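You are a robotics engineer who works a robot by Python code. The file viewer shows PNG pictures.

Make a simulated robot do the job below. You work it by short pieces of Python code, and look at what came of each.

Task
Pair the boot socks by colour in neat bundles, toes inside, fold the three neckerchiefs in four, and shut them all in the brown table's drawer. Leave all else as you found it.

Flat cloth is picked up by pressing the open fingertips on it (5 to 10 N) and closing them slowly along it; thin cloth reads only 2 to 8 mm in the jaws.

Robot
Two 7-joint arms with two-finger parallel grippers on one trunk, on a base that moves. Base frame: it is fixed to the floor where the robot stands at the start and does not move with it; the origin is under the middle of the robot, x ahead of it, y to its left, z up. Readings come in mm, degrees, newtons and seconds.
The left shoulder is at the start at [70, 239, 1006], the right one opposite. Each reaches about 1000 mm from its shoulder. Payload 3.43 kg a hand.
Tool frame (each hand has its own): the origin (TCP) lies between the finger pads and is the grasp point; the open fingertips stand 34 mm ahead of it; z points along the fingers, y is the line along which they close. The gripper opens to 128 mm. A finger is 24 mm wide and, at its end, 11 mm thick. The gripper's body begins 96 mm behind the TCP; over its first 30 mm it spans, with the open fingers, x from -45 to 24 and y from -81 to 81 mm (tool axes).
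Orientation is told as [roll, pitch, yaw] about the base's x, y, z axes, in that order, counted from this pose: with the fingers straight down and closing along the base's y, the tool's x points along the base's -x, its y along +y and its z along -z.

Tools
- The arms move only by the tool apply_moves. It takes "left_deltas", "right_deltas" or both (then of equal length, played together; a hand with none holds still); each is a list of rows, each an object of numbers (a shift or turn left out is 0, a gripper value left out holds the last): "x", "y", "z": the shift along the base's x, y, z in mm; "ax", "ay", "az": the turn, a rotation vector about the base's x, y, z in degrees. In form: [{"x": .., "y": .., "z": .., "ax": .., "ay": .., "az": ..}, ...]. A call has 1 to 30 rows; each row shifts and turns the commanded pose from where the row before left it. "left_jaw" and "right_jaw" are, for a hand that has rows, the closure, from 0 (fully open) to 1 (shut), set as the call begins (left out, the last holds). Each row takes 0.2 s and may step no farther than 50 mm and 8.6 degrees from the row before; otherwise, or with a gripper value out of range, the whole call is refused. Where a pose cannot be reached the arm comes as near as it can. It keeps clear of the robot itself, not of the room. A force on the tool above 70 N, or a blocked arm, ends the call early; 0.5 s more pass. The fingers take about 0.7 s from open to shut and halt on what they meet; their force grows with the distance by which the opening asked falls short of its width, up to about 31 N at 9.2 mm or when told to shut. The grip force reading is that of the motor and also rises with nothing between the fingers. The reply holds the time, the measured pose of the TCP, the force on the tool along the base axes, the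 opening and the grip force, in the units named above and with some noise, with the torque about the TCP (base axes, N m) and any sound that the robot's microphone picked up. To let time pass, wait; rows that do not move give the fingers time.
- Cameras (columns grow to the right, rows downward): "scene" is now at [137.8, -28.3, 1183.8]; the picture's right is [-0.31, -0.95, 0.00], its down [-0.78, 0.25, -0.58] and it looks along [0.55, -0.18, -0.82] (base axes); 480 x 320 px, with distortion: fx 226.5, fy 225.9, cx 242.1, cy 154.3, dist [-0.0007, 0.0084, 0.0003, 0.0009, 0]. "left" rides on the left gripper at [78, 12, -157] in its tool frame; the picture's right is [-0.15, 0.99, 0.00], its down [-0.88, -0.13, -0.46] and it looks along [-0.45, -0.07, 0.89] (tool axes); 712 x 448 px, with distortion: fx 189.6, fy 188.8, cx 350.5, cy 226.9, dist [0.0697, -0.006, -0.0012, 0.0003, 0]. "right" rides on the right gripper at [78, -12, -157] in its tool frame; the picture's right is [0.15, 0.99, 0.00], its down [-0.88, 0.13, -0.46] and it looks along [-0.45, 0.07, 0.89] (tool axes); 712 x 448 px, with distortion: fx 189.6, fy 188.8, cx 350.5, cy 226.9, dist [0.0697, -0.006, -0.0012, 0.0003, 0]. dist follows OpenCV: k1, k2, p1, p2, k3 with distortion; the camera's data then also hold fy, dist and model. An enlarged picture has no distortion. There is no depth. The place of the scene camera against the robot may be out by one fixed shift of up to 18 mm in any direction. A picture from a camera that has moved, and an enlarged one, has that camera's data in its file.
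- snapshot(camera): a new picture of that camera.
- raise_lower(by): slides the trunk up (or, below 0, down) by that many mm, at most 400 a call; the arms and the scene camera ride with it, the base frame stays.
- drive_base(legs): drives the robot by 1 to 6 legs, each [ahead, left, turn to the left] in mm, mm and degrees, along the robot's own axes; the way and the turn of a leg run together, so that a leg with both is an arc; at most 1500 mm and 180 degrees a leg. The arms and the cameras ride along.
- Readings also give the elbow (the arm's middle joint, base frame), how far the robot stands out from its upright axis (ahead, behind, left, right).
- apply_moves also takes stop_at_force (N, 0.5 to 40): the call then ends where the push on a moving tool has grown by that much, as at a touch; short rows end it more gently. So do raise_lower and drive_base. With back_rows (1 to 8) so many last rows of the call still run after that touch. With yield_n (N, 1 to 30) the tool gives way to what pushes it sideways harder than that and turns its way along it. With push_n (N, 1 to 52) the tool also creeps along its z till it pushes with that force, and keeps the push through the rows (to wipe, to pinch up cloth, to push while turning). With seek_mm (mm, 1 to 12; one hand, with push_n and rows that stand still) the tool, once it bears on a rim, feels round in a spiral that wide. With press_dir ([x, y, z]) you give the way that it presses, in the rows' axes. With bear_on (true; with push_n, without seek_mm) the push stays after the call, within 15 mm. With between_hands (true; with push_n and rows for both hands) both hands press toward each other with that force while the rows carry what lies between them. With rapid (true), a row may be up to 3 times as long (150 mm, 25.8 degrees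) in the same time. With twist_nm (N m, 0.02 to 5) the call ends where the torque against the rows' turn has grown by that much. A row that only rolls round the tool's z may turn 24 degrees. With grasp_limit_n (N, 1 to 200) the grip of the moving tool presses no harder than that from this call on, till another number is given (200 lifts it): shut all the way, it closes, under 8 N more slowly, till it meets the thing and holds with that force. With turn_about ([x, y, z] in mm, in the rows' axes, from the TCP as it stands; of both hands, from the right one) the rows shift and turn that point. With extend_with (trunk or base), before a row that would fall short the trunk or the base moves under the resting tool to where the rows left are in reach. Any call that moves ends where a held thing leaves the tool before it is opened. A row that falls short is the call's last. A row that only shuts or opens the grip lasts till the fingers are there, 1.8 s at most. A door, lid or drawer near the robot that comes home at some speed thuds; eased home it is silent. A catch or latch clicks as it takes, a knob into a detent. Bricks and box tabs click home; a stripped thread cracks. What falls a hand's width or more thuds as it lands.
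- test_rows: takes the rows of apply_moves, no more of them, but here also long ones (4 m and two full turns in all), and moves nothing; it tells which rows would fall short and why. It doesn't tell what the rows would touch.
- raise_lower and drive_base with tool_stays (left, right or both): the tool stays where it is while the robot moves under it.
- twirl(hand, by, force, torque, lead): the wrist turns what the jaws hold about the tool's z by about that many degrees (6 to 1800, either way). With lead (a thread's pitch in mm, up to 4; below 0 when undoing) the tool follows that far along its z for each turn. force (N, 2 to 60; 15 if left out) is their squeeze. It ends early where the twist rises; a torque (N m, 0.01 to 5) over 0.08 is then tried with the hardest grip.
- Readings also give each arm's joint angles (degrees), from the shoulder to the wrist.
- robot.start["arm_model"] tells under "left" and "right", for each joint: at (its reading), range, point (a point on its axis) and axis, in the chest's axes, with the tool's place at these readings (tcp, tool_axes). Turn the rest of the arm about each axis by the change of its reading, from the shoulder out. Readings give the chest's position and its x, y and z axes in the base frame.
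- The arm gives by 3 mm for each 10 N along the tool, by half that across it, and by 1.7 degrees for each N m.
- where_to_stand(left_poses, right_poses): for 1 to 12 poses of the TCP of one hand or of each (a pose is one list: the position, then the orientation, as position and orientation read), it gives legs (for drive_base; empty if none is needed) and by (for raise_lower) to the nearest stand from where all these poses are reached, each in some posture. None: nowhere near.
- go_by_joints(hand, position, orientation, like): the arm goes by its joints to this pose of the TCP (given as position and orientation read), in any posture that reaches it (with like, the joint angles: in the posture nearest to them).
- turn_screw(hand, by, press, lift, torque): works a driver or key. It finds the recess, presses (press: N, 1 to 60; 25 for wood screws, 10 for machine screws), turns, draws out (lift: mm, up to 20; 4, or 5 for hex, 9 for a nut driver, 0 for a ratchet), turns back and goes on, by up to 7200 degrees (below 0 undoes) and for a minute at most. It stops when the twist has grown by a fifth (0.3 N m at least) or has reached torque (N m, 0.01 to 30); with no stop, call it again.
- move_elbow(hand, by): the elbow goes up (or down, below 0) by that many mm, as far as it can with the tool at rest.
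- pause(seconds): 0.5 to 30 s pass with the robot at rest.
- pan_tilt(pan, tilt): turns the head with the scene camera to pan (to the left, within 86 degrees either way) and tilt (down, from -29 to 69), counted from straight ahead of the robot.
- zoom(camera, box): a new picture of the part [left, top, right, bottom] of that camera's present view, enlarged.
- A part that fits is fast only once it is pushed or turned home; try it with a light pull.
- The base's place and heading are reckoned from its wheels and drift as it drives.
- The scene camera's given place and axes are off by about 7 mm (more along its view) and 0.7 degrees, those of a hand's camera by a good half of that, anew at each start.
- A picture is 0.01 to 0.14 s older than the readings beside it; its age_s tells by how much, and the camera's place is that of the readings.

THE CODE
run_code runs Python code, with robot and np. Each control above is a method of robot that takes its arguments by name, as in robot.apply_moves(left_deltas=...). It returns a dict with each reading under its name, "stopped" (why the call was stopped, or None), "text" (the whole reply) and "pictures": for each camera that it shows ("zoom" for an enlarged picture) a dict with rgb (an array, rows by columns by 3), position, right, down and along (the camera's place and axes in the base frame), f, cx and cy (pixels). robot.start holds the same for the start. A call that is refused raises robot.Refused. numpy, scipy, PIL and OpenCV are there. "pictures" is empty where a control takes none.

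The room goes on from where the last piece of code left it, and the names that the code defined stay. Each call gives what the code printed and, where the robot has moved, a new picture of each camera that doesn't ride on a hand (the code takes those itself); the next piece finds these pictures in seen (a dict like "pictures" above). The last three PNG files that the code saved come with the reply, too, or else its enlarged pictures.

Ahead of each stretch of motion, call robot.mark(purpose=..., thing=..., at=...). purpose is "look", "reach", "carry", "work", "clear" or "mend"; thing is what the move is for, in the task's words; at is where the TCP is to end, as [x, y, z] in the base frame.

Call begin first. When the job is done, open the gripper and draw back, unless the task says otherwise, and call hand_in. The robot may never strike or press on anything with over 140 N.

Request:
begin()

```text
The code runs in /workdir/runs/start0.
time_s: 0.0
left_position: [672.2, 163.5, 894.6]
left_orientation: [0.1, 0.0, 0.0]
left_force: [0.0, 0.0, 0.0]
left_moment: [0.0, 0.0, 0.0]
left_width: 128.2
left_finger_force: 0.1
left_joint angles: [102.2, 29.2, -90.3, 83.8, 99.9, -96.6, 55.2]
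left_elbow: [451.0, 420.0, 1088.0]
right_position: [394.5, -342.6, 904.3]
right_orientation: [0.0, 0.0, -0.1]
right_force: [0.0, 0.0, 0.0]
right_moment: [0.0, 0.0, 0.0]
right_width: 128.2
right_finger_force: 0.1
right_joint angles: [110.1, 70.3, -86.3, 135.0, -69.2, 100.8, -113.1]
right_elbow: [233.0, -632.0, 1068.0]
trunk travel left (down, up): [-486.0, 454.0]
robot x, y, heading: [2.3, 1.4, -0.2]
stands out: [730.0, 300.0, 490.0, 700.0]
chest position: [3.8, -0.9, 1005.2]
chest axes: [[1.0, 0.0, -0.0038], [0.0, 1.0, 0.0009], [0.0038, -0.0009, 1.0]]
head pan, tilt: [-18.1, 54.6]
at 0 s; pictures: scene
```

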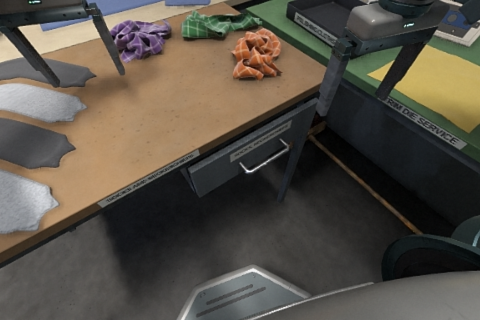

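```python
import numpy as np, cv2, json
from PIL import Image
print(robot.start.keys())
print(robot.start['arm_model'])
def save(p,name,s=1):
    im=Image.fromarray(p['rgb'])
    if s!=1: im=im.resize((int(im.width*s),int(im.height*s)),Image.LANCZOS)
    im.save(name)
P={}
for c in ['scene','left','right']:
    r=robot.snapshot(camera=c)
    P[c]=r['pictures'][c]
    print({k:v for k,v in P[c].items() if k!='rgb'})
    save(P[c],c+'.png',3 if c=='scene' else 2)
```

```text
dict_keys(['stopped', 'text', 'time_s', 'left_position', 'left_orientation', 'left_force', 'left_moment', 'left_width', 'left_finger_force', 'left_joint angles', 'left_elbow', 'right_position', 'right_orientation', 'right_force', 'right_moment', 'right_width', 'right_finger_force', 'right_joint angles', 'right_elbow', 'trunk travel left (down, up)', 'robot x, y, heading', 'stands out', 'chest position', 'chest axes', 'head pan, tilt', 'pictures', 'arm_model'])
{'left': {'at': [102.23, 29.19, -90.29, 83.82, 99.87, -96.65, 55.21], 'range': [[-66.0, 170.0], [-23.0, 147.0], [-147.0, 147.0], [2.0, 144.0], [-164.0, 164.0], [-115.0, 115.0], [-172.0, 172.0]], 'point': [[66.2, 164.2, 0.5], [66.2, 240.4, 0.4], [175.7, 303.1, 24.5], [447.0, 420.9, 84.1], [533.9, 351.9, 102.8], [663.6, 165.3, 130.4], [664.0, 165.3, 75.4]], 'axis': [[0.0, -1.0, 0.0009], [-0.2155, 0.0009, 0.9765], [-0.8525, -0.4879, -0.1877], [0.2131, 0.0036, -0.977], [-0.5663, 0.8153, -0.1206], [-0.8209, -0.571, -0.0057], [-0.0075, 0.0007, 1.0]], 'slides': [False, False, False, False, False, False, False], 'tcp': [665.3, 165.2, -105.6], 'tool_axes': [[-1.0, -0.0005, -0.0075], [-0.0005, 1.0, -0.0007], [0.0075, -0.0007, -1.0]]}, 'right': {'at': [110.06, 70.35, -86.35, 135.04, -69.2, 100.78, -113.05], 'range': [[-66.0, 170.0], [-23.0, 147.0], [-147.0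, 147.0], [2.0, 144.0], [-164.0, 164.0], [-115.0, 115.0], [-172.0, 172.0]], 'point': [[66.2, -162.4, 0.8], [66.2, -238.5, 0.8], [106.7, -359.6, 15.9], [229.4, -631.0, 63.7], [297.9, -547.6, 95.7], [385.8, -340.7, 138.9], [386.2, -340.8, 83.9]], 'axis': [[0.0, -1.0, 0.0009], [0.3466, -0.0009, -0.938], [0.3154, -0.9417, 0.1174], [-0.4021, -0.0206, 0.9154], [0.3841, 0.9037, 0.1891], [-0.9198, 0.3924, -0.0073], [0.0076, -0.001, -1.0]], 'slides': [False, False, False, False, False, False, False], 'tcp': [387.6, -341.0, -97.1], 'tool_axes': [[-1.0, 0.0009, -0.0076], [0.0009, 1.0, -0.001], [0.0076, -0.001, -1.0]]}}
{'position': array([ 137.8,  -28.3, 1183.8]), 'right': array([-3.111e-01, -9.504e-01,  3.000e-04]), 'down': array([-0.7772,  0.2543, -0.5755]), 'along': array([ 0.5469, -0.1793, -0.8178]), 'f': 226.5, 'cx': 242.1, 'cy': 154.3, 'fy': 225.9, 'dist': array([-0.0007,  0.0084,  0.0003,  0.0009,  0.    ]), 'model': 'radial', 'age_s': 0.016}
{'position': array([ 593.6,  175. , 1051.1]), 'right': array([1.475e-01, 9.891e-01, 7.000e-04]), 'down': array([ 0.8804, -0.1316,  0.4556]), 'along': array([ 0.4508, -0.0666, -0.8902]), 'f': 189.6, 'cx': 350.5, 'cy': 226.9, 'fy': 188.8, 'dist': array([ 0.0697, -0.006 , -0.0012,  0.0003,  0.    ]), 'model': 'radial', 'age_s': 0.042}
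{'position': array([ 317.2, -354.2, 1061.4]), 'right': array([-1.438e-01,  9.897e-01,  2.000e-04]), 'down': array([0.8808, 0.1278, 0.456 ]), 'along': array([ 0.4512,  0.0657, -0.89  ]), 'f': 189.6, 'cx': 350.5, 'cy': 226.9, 'fy': 188.8, 'dist': array([ 0.0697, -0.006 , -0.0012,  0.0003,  0.    ]), 'model': 'radial', 'age_s': 0.036}
at 0 s; pictures: scene.png, left.png, right.png
```

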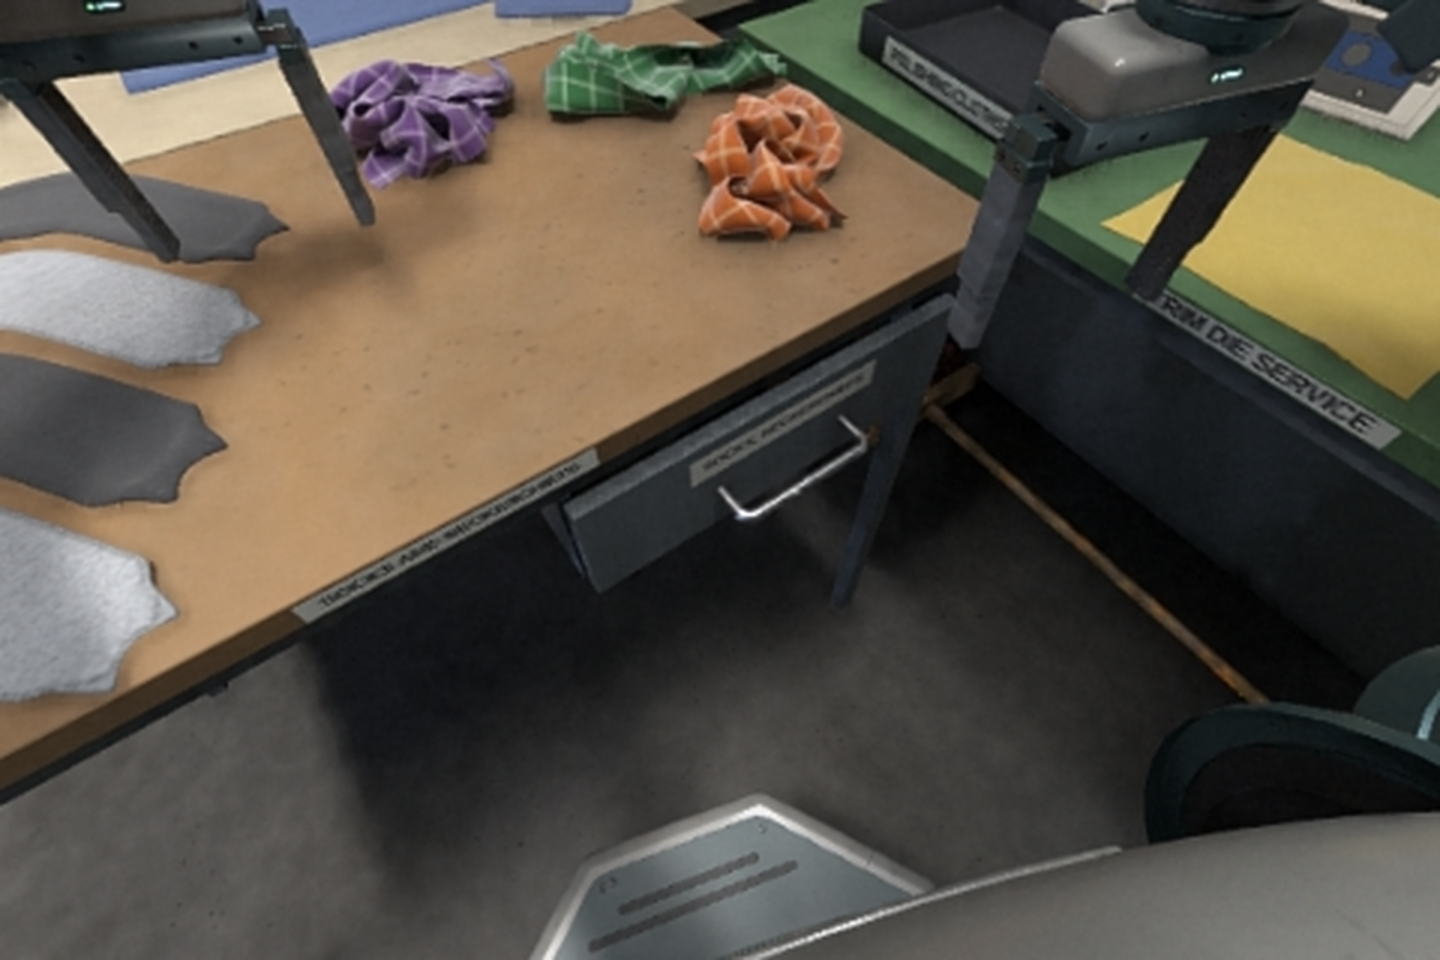

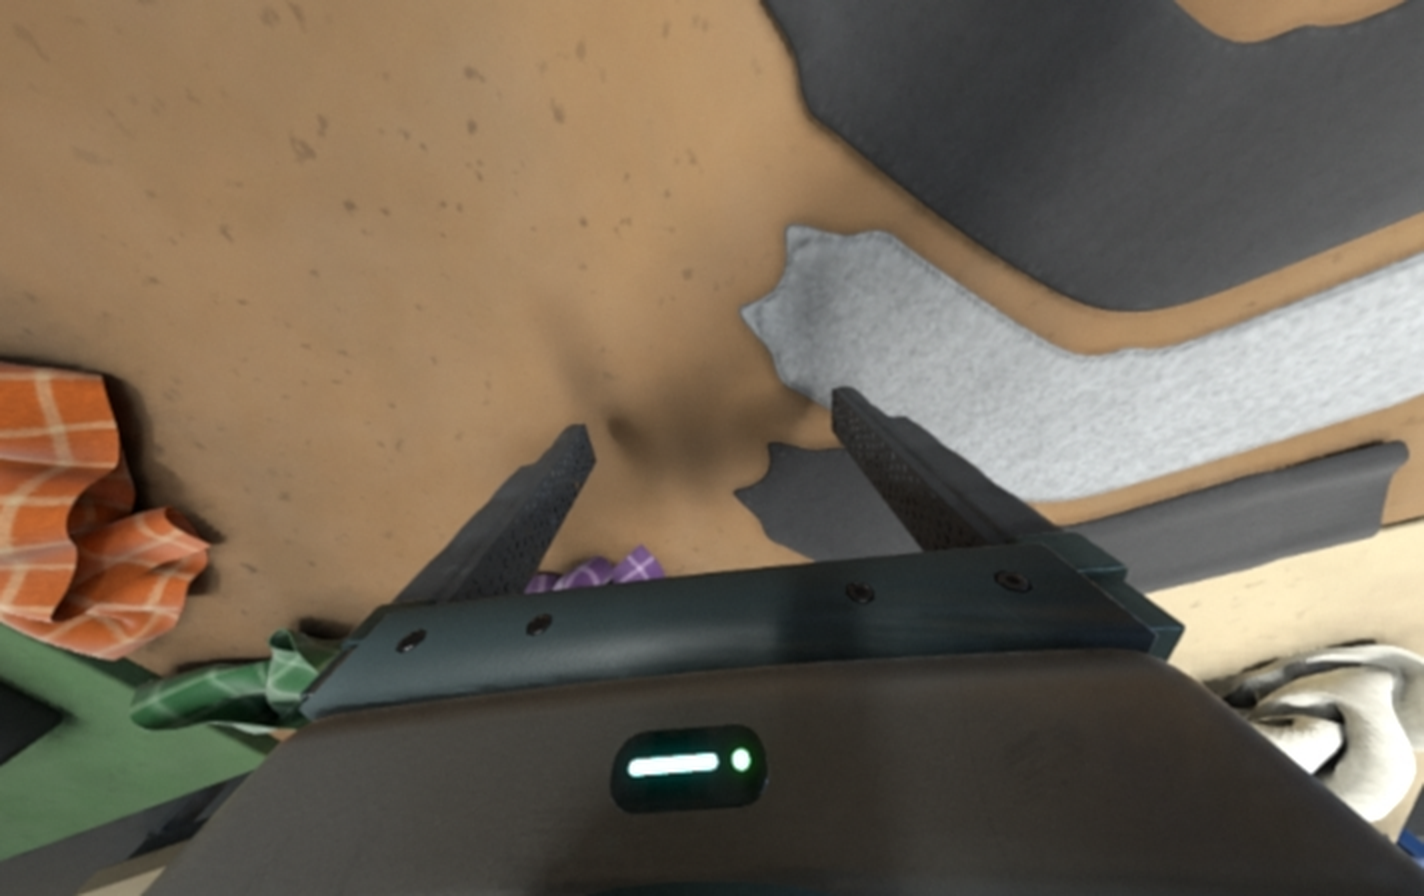

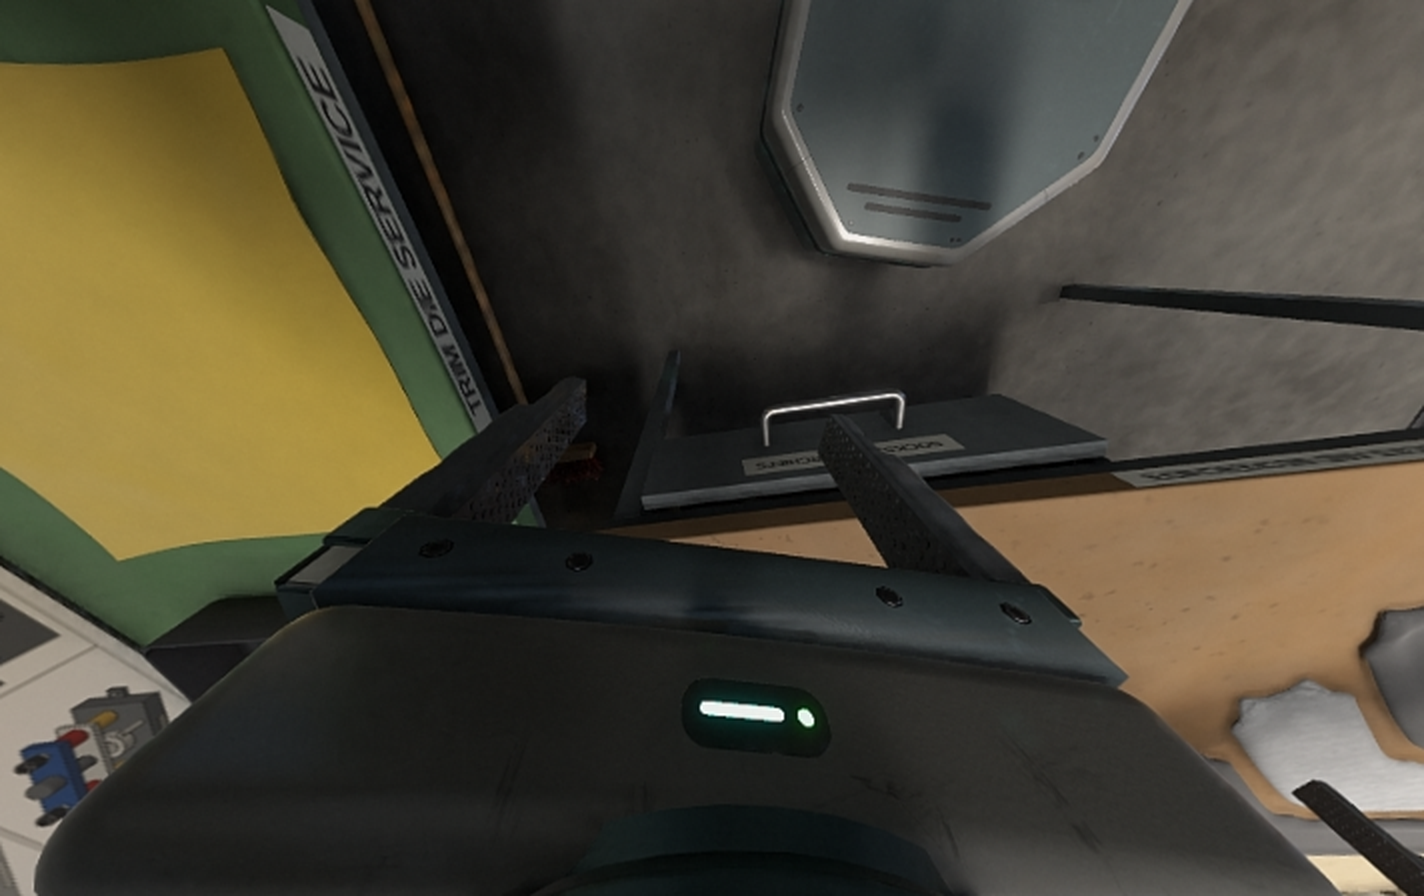

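```python
def K_of(p):
    return np.array([[p['f'],0,p['cx']],[0,p.get('fy',p['f']),p['cy']],[0,0,1.]])
def D_of(p): return np.array(p.get('dist',np.zeros(5)),float)
def Rm(p): return np.stack([p['right'],p['down'],p['along']],1)
def ray(p,u,v):
    n=cv2.undistortPointsIter(np.array([[[u,v]]],float),K_of(p),D_of(p),None,None,(3,100,1e-9))[0,0]
    d=Rm(p)@np.array([n[0],n[1],1.]); return d/np.linalg.norm(d)
def hit(p,u,v,z):
    d=ray(p,u,v); o=np.array(p['position']); return o+d*(z-o[2])/d[2]
def proj(p,X):
    X=np.atleast_2d(np.array(X,float)); c=(X-p['position'])@Rm(p)
    x=c[:,0]/c[:,2]; y=c[:,1]/c[:,2]; k1,k2,p1,p2,k3=D_of(p); r2=x*x+y*y
    f=1+k1*r2+k2*r2*r2+k3*r2**3
    xd=x*f+2*p1*x*y+p2*(r2+2*x*x); yd=y*f+p1*(r2+2*y*y)+2*p2*x*y
    uv=np.stack([p['f']*xd+p['cx'],p.get('fy',p['f'])*yd+p['cy']],1)
    uv[(c[:,2]<=0)|(r2>7)]=-1e4
    return uv
def tri(obs):
    A=np.zeros((3,3));b=np.zeros(3)
    for p,u,v in obs:
        d=ray(p,u,v);M=np.eye(3)-np.outer(d,d);A+=M;b+=M@p['position']
    X=np.linalg.solve(A,b)
    return X,[float(np.linalg.norm(np.cross(X-p['position'],ray(p,u,v)))) for p,u,v in obs]
def ortho(p,z,x0,x1,y0,y1,s=1.5,grid=50,name=None):
    # top view: up = +x, left = +y
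    W=int((y1-y0)*s);H=int((x1-x0)*s)
    yy,xx=np.meshgrid(y1-(np.arange(W)+.5)/s,x1-(np.arange(H)+.5)/s)
    uv=proj(p,np.stack([xx.ravel(),yy.ravel(),np.full(xx.size,z)],1)).astype(np.float32)
    im=cv2.remap(p['rgb'],uv[:,0].reshape(H,W),uv[:,1].reshape(H,W),cv2.INTER_CUBIC)
    im=np.ascontiguousarray(im)
    if grid:
        ov=im.copy()
        for x in range(int(np.ceil(x0/grid))*grid,int(x1)+1,grid):
            r=int((x1-x)*s);cv2.line(ov,(0,r),(W,r),(0,255,255),1)
        for y in range(int(np.ceil(y0/grid))*grid,int(y1)+1,grid):
            c=int((y1-y)*s);cv2.line(ov,(c,0),(c,H),(0,255,255),1)
        im=cv2.addWeighted(ov,0.3,im,0.7,0)
        for x in range(int(np.ceil(x0/grid))*grid,int(x1)+1,grid):
            r=int((x1-x)*s);cv2.putText(im,str(x),(2,r-2),0,0.42,(255,255,0),1,cv2.LINE_AA)
        for y in range(int(np.ceil(y0/grid))*grid,int(y1)+1,grid):
            c=int((y1-y)*s);cv2.putText(im,str(y),(c+2,12),0,0.42,(255,255,0),1,cv2.LINE_AA)
    if name: Image.fromarray(im).save(name)
    return im
def snap(c): return robot.snapshot(camera=c)['pictures'][c]
P0=dict(P)
robot.mark(purpose='look',thing='boot socks and neckerchiefs on the brown table',at=[672,163,895])
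r=robot.pan_tilt(pan=25,tilt=42)
print(r['text'])
S1=snap('scene'); save(S1,'s1.png',3)
```

```text
time_s: 1.5
left_position: [672.3, 163.4, 894.8]
left_orientation: [0.1, 0.1, 0.0]
left_force: [-0.2, 0.1, -0.2]
left_moment: [-0.03, -0.04, 0.0]
left_width: 128.2
left_finger_force: 0.0
left_joint angles: [102.2, 29.1, -90.3, 83.7, 99.9, -96.7, 55.2]
left_elbow: [451.0, 419.0, 1088.0]
right_position: [394.8, -342.7, 904.1]
right_orientation: [0.1, 0.1, -0.1]
right_force: [-0.2, 0.0, -0.2]
right_moment: [0.0, -0.02, 0.0]
right_width: 128.2
right_finger_force: 0.0
right_joint angles: [110.0, 70.4, -86.3, 135.0, -69.2, 100.8, -113.1]
right_elbow: [233.0, -632.0, 1067.0]
trunk travel left (down, up): [-486.0, 454.0]
robot x, y, heading: [2.3, 1.4, -0.2]
stands out: [730.0, 300.0, 490.0, 700.0]
chest position: [3.8, -0.9, 1005.2]
chest axes: [[1.0, 0.0, -0.0038], [0.0, 1.0, 0.0009], [0.0038, -0.0009, 1.0]]
head pan, tilt: [25.0, 42.0]
at 2 s; pictures: scene, s1.png
```

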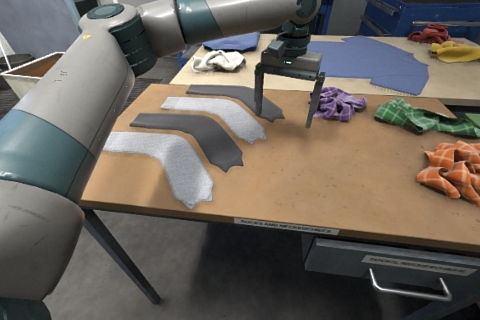

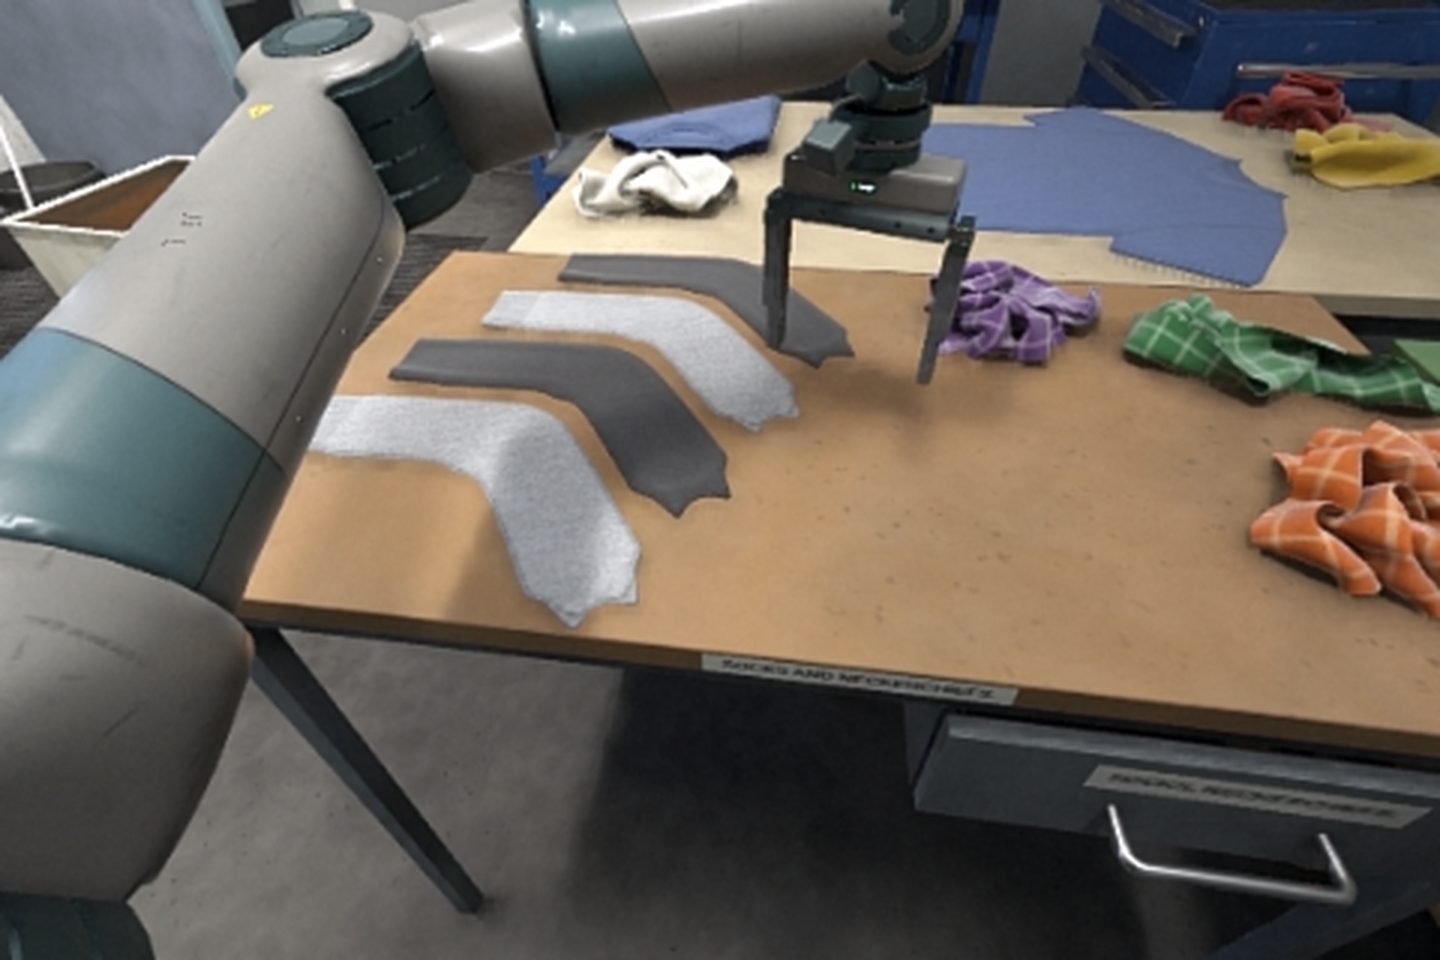

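```python
def px(u,v,s): return ((u+.5)/s-.5,(v+.5)/s-.5)
for l,s1,s0 in [((742,313),(799,415),(261,322)),((789,229),(757,432),(219,363)),((735,493),(854,353),(289,229)),((769,444),(817,366),(254,260))]:
    print(tri([(P0['left'],*px(*l,2)),(S1,*px(*s1,3))]), tri([(P0['left'],*px(*l,2)),(P0['scene'],*px(*s0,3))]))
# handle
for rr,s0,s1 in [((767,445),(843,419),(1322,838)),((900,428),(722,488),(1112,808)),((767,412),(866,443),(1349,895)),((901,395),(745,516),(1132,866)),((643,497),(952,293),None),((1107,440),(567,503),(948,716)),((996,396),(600,591),(917,806))]:
    o=[(P0['right'],*px(*rr,2)),(P0['scene'],*px(*s0,3))]
    if s1:o.append((S1,*px(*s1,3)))
    print(tri(o))
```

```text
(array([624.89583212, 193.50584289, 816.92361536]), [0.6532634153371635, 0.6532634153372456]) (array([625.10781287, 193.80383332, 815.50062033]), [0.48941658173890845, 0.4894165817389989])
(array([588.42281398, 220.91872291, 814.77064635]), [1.5292661482002698, 1.5292661482002394]) (array([588.48215391, 221.35646682, 815.05015847]), [1.078659175260298, 1.0786591752603083])
(array([747.05445107, 177.40656802, 817.10929241]), [0.44876310100129685, 0.44876310100126465]) (array([749.29381505, 178.18433961, 812.64946979]), [1.380372068813511, 1.3803720688136227])
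(array([712.29866291, 205.16003961, 814.26902773]), [0.6398628114837112, 0.6398628114838643]) (array([713.43481576, 205.41313742, 811.79716993]), [0.6268415885769554, 0.6268415885768249])
(array([ 486.05315017, -257.032184  ,  686.40153899]), [0.3837057868508472, 0.3798618301300885, 0.6114519828423457])
(array([ 445.82806015, -124.75188015,  687.6840168 ]), [0.15808553421871596, 0.6312041427721274, 0.7814501925935673])
(array([ 450.20407914, -265.0692796 ,  688.69636163]), [3.023959046708988, 1.823266414928305, 1.460455507470062])
(array([ 411.66642613, -136.76448563,  687.33916193]), [0.5947892138273674, 2.946060656294143, 2.439422712778731])
(array([ 531.49644898, -378.36490914,  760.07456353]), [7.318927398219735, 7.31892739821969])
(array([416.70682228,   1.31238667, 762.06709441]), [8.23022642182919, 5.19533090164542, 3.517728515434403])
(array([412.68009923,  -0.85405111, 630.89304879]), [0.529561371695777, 0.5744670017465634, 0.46574968476688483])
at 2 s; pictures: none, as the robot has not moved
```

```python
ZT=813
ortho(S1,ZT,200,1100,-500,800,s=1.1,name='o1.png')
ortho(P0['scene'],ZT,200,1100,-600,500,s=1.1,name='o2.png')
ortho(P0['left'],ZT,200,1100,-500,800,s=1.1,name='o3.png');
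```

```text
at 2 s; pictures: o1.png, o2.png, o3.png
```

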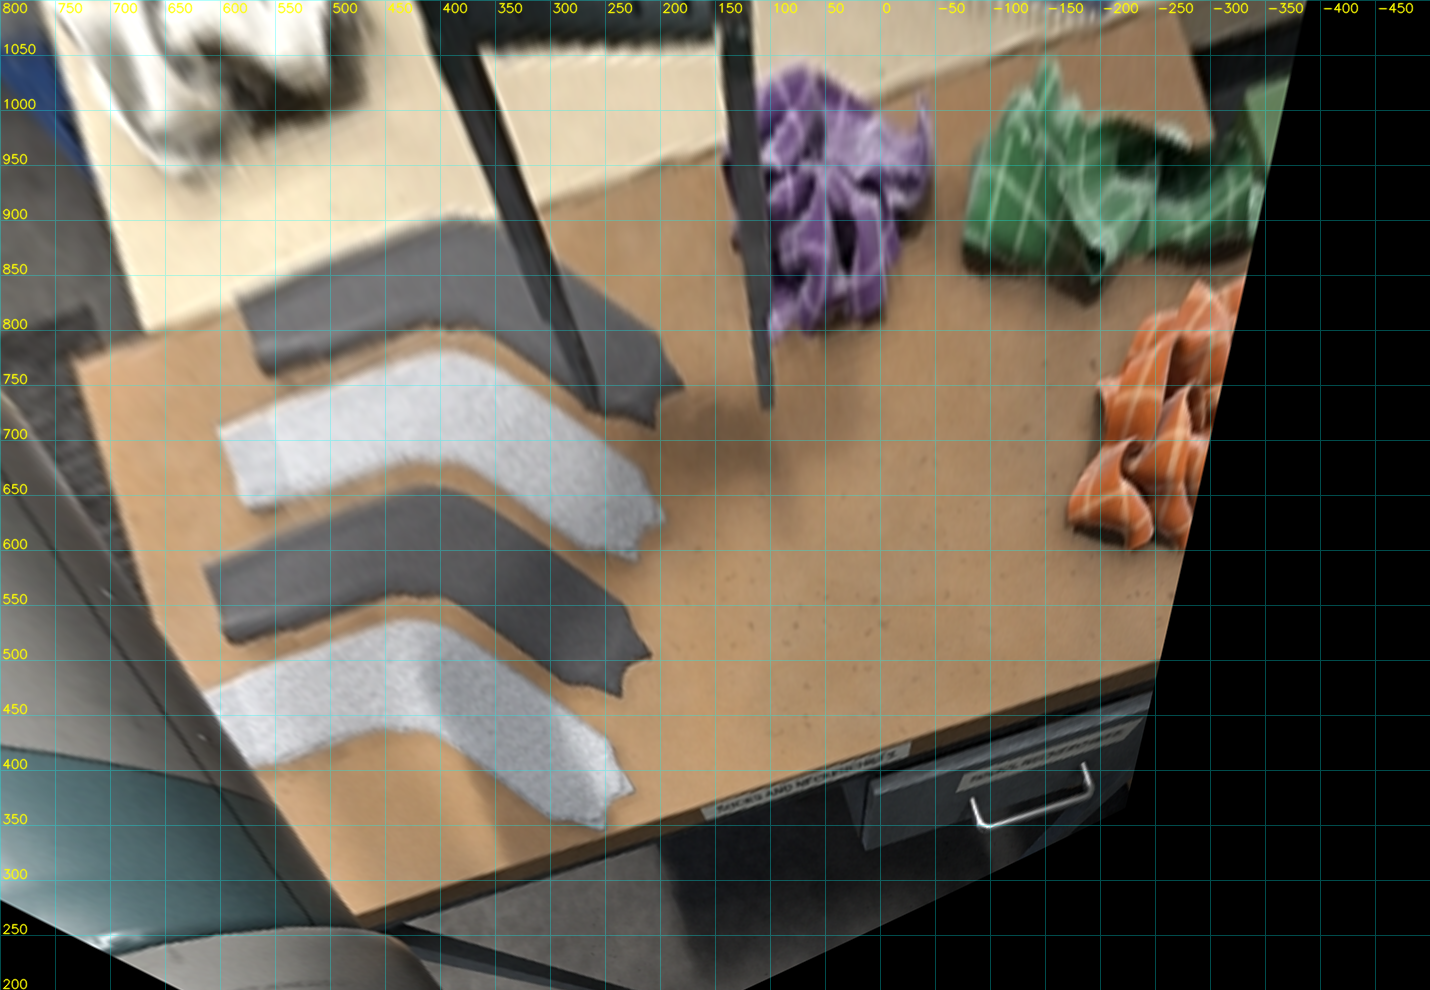

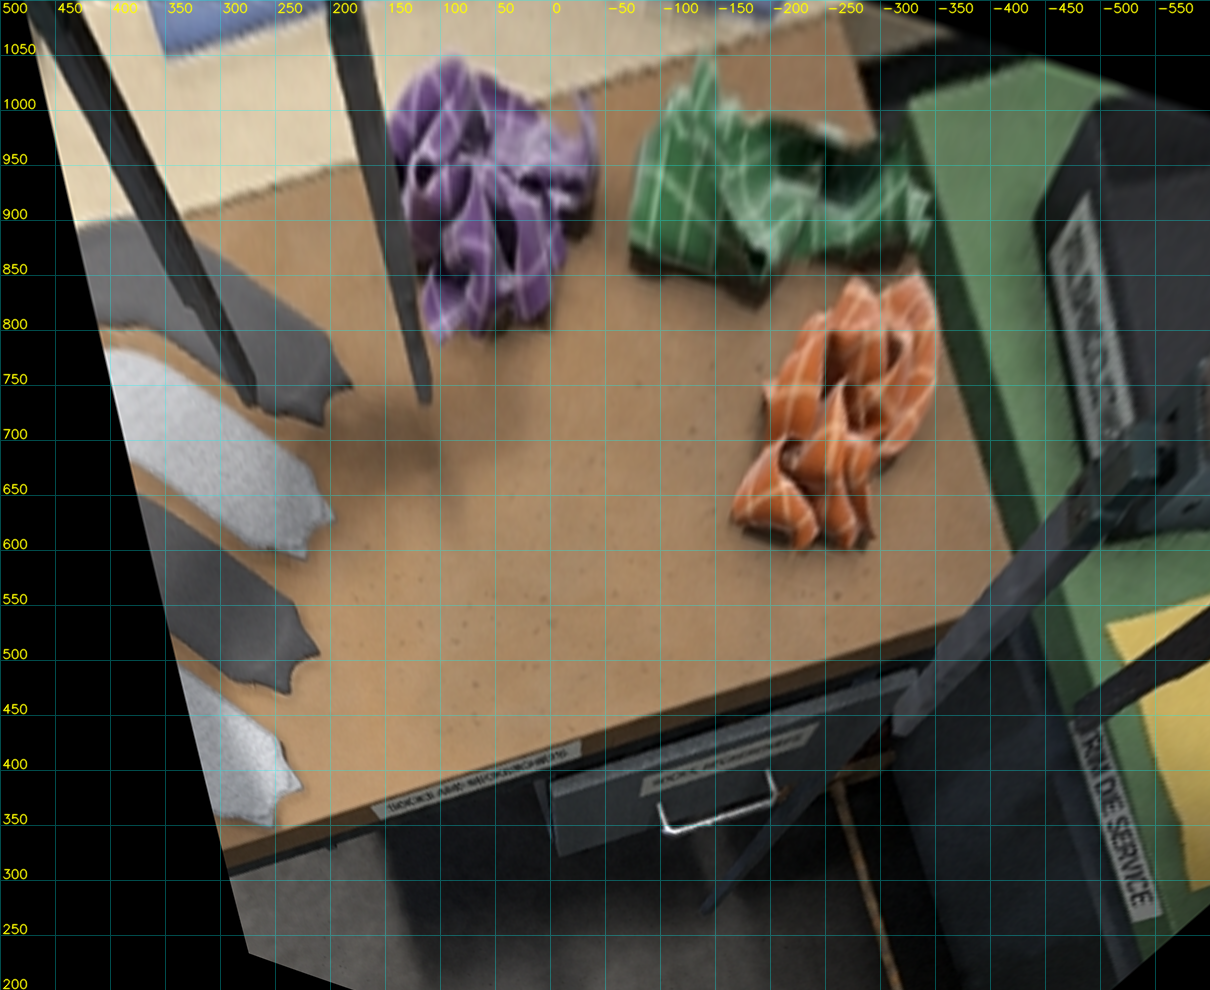

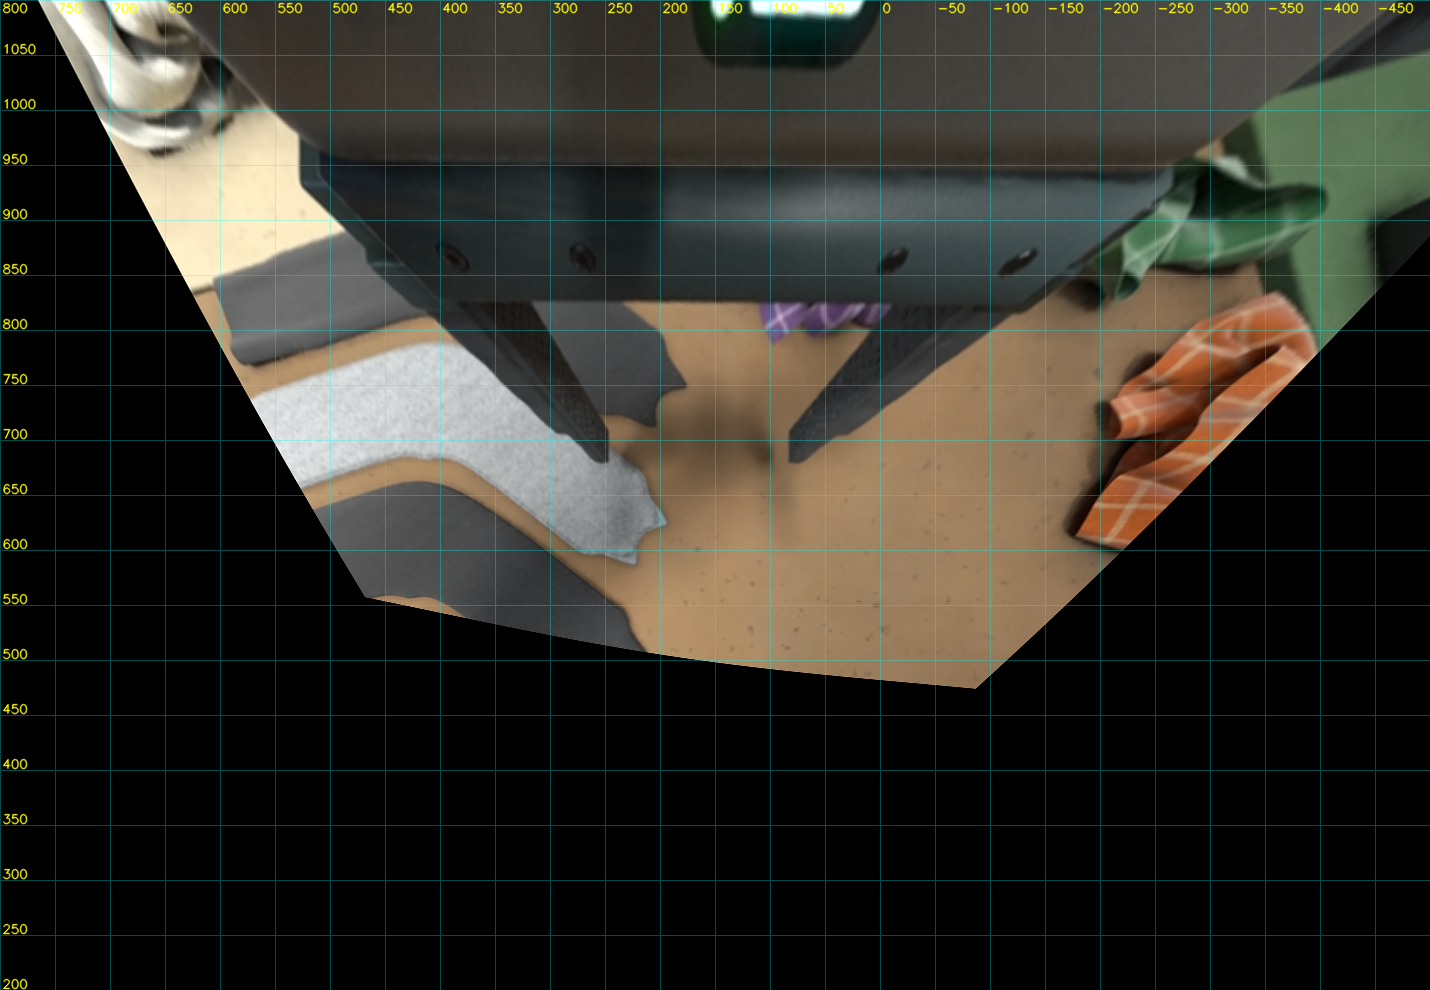

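```python
def zoom(c,box): return robot.zoom(camera=c,box=[int(b) for b in box])['pictures']['zoom']
Z1=zoom('scene',[95,70,295,215]); print(Z1['rgb'].shape,{k:v for k,v in Z1.items() if k!='rgb'})
Z2=zoom('scene',[300,70,480,210])
Z3=zoom('left',[340,60,712,300]); print(Z3['rgb'].shape)
save(Z1,'z1.png',2);save(Z2,'z2.png',2);save(Z3,'z3.png',1.5)
```

```text
(320, 480, 3) {'position': array([ 148. ,   42.5, 1205. ]), 'right': array([ 0.4226, -0.9063, -0.0024]), 'down': array([-0.6091, -0.282 , -0.7413]), 'along': array([ 0.6711,  0.3147, -0.6712]), 'f': 498.2, 'cx': 343.7, 'cy': 186.1, 'age_s': 0.015}
(449, 712, 3)
at 2 s; pictures: z1.png, z2.png, z3.png
```

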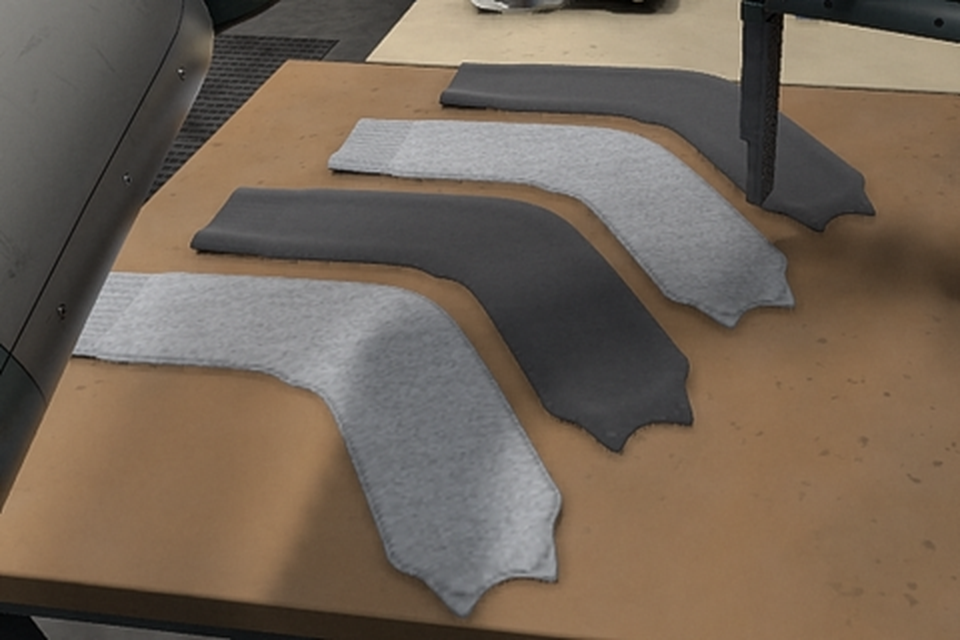

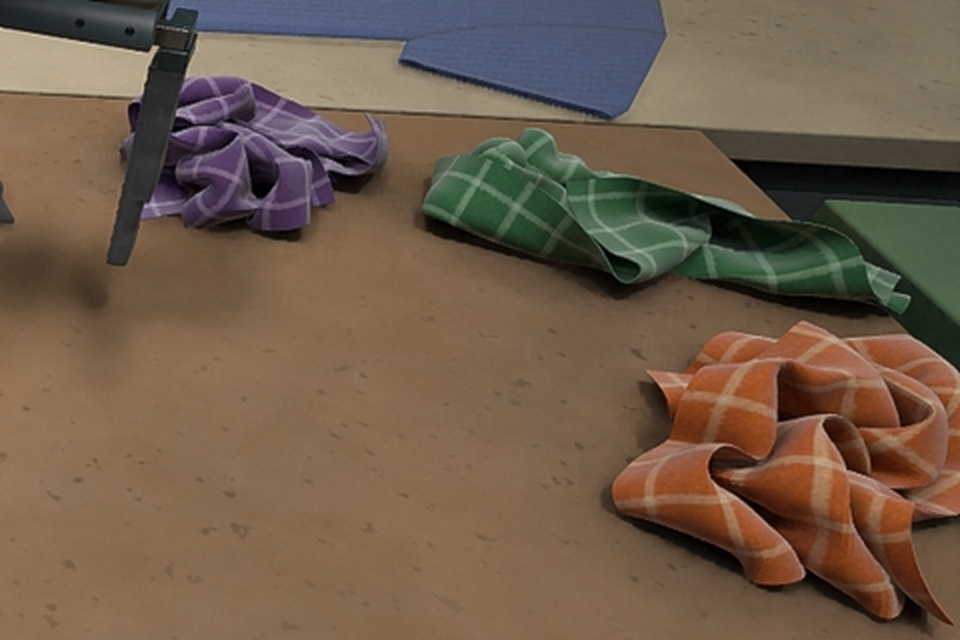

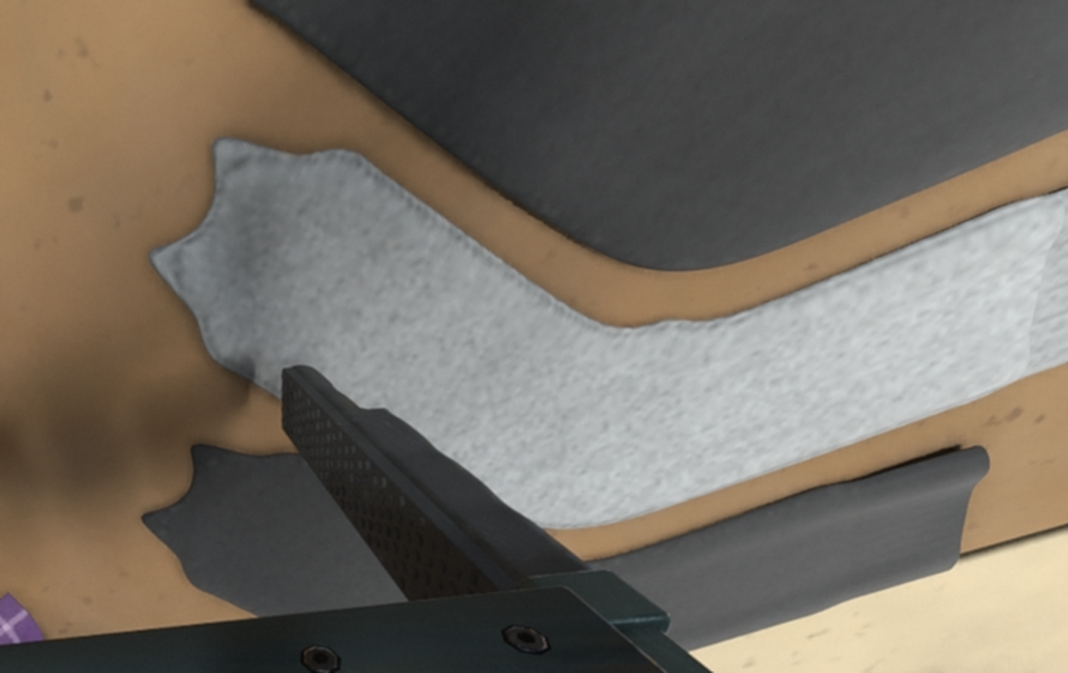

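```python
from scipy.spatial.transform import Rotation as Rot
TH=np.radians(17.8)
RT=Rot.from_euler('z',TH).as_matrix()
def T2B(p): return RT@np.array(p,float)
def B2T(p): return RT.T@np.array(p,float)
def toT(p):
    q=dict(p)
    for k in ['position','right','down','along']: q[k]=B2T(p[k])
    return q
def snapT(c): return toT(snap(c))
def zoomT(c,box): return toT(zoom(c,box))
R0=toT(P0['right'])
ortho(R0,200,-300,600,-800,600,s=0.9,grid=100,name='a.png')
ortho(R0,0,-300,800,-900,700,s=0.8,grid=100,name='b.png')
ortho(toT(S1),ZT,350,1000,-650,550,s=1.2,name='c.png')
for X in [(486,-257,686),(446,-125,688),(450,-265,688),(411.6,-137,687),(531,-378,760),(416.7,1.3,762),(412.7,-1,631)]: print(B2T(X).round())
```

```text
[ 384. -393.  686.]
[ 386. -255.  688.]
[ 347. -390.  688.]
[ 350. -256.  687.]
[ 390. -522.  760.]
[ 397. -126.  762.]
[ 393. -127.  631.]
at 2 s; pictures: a.png, b.png, c.png
```

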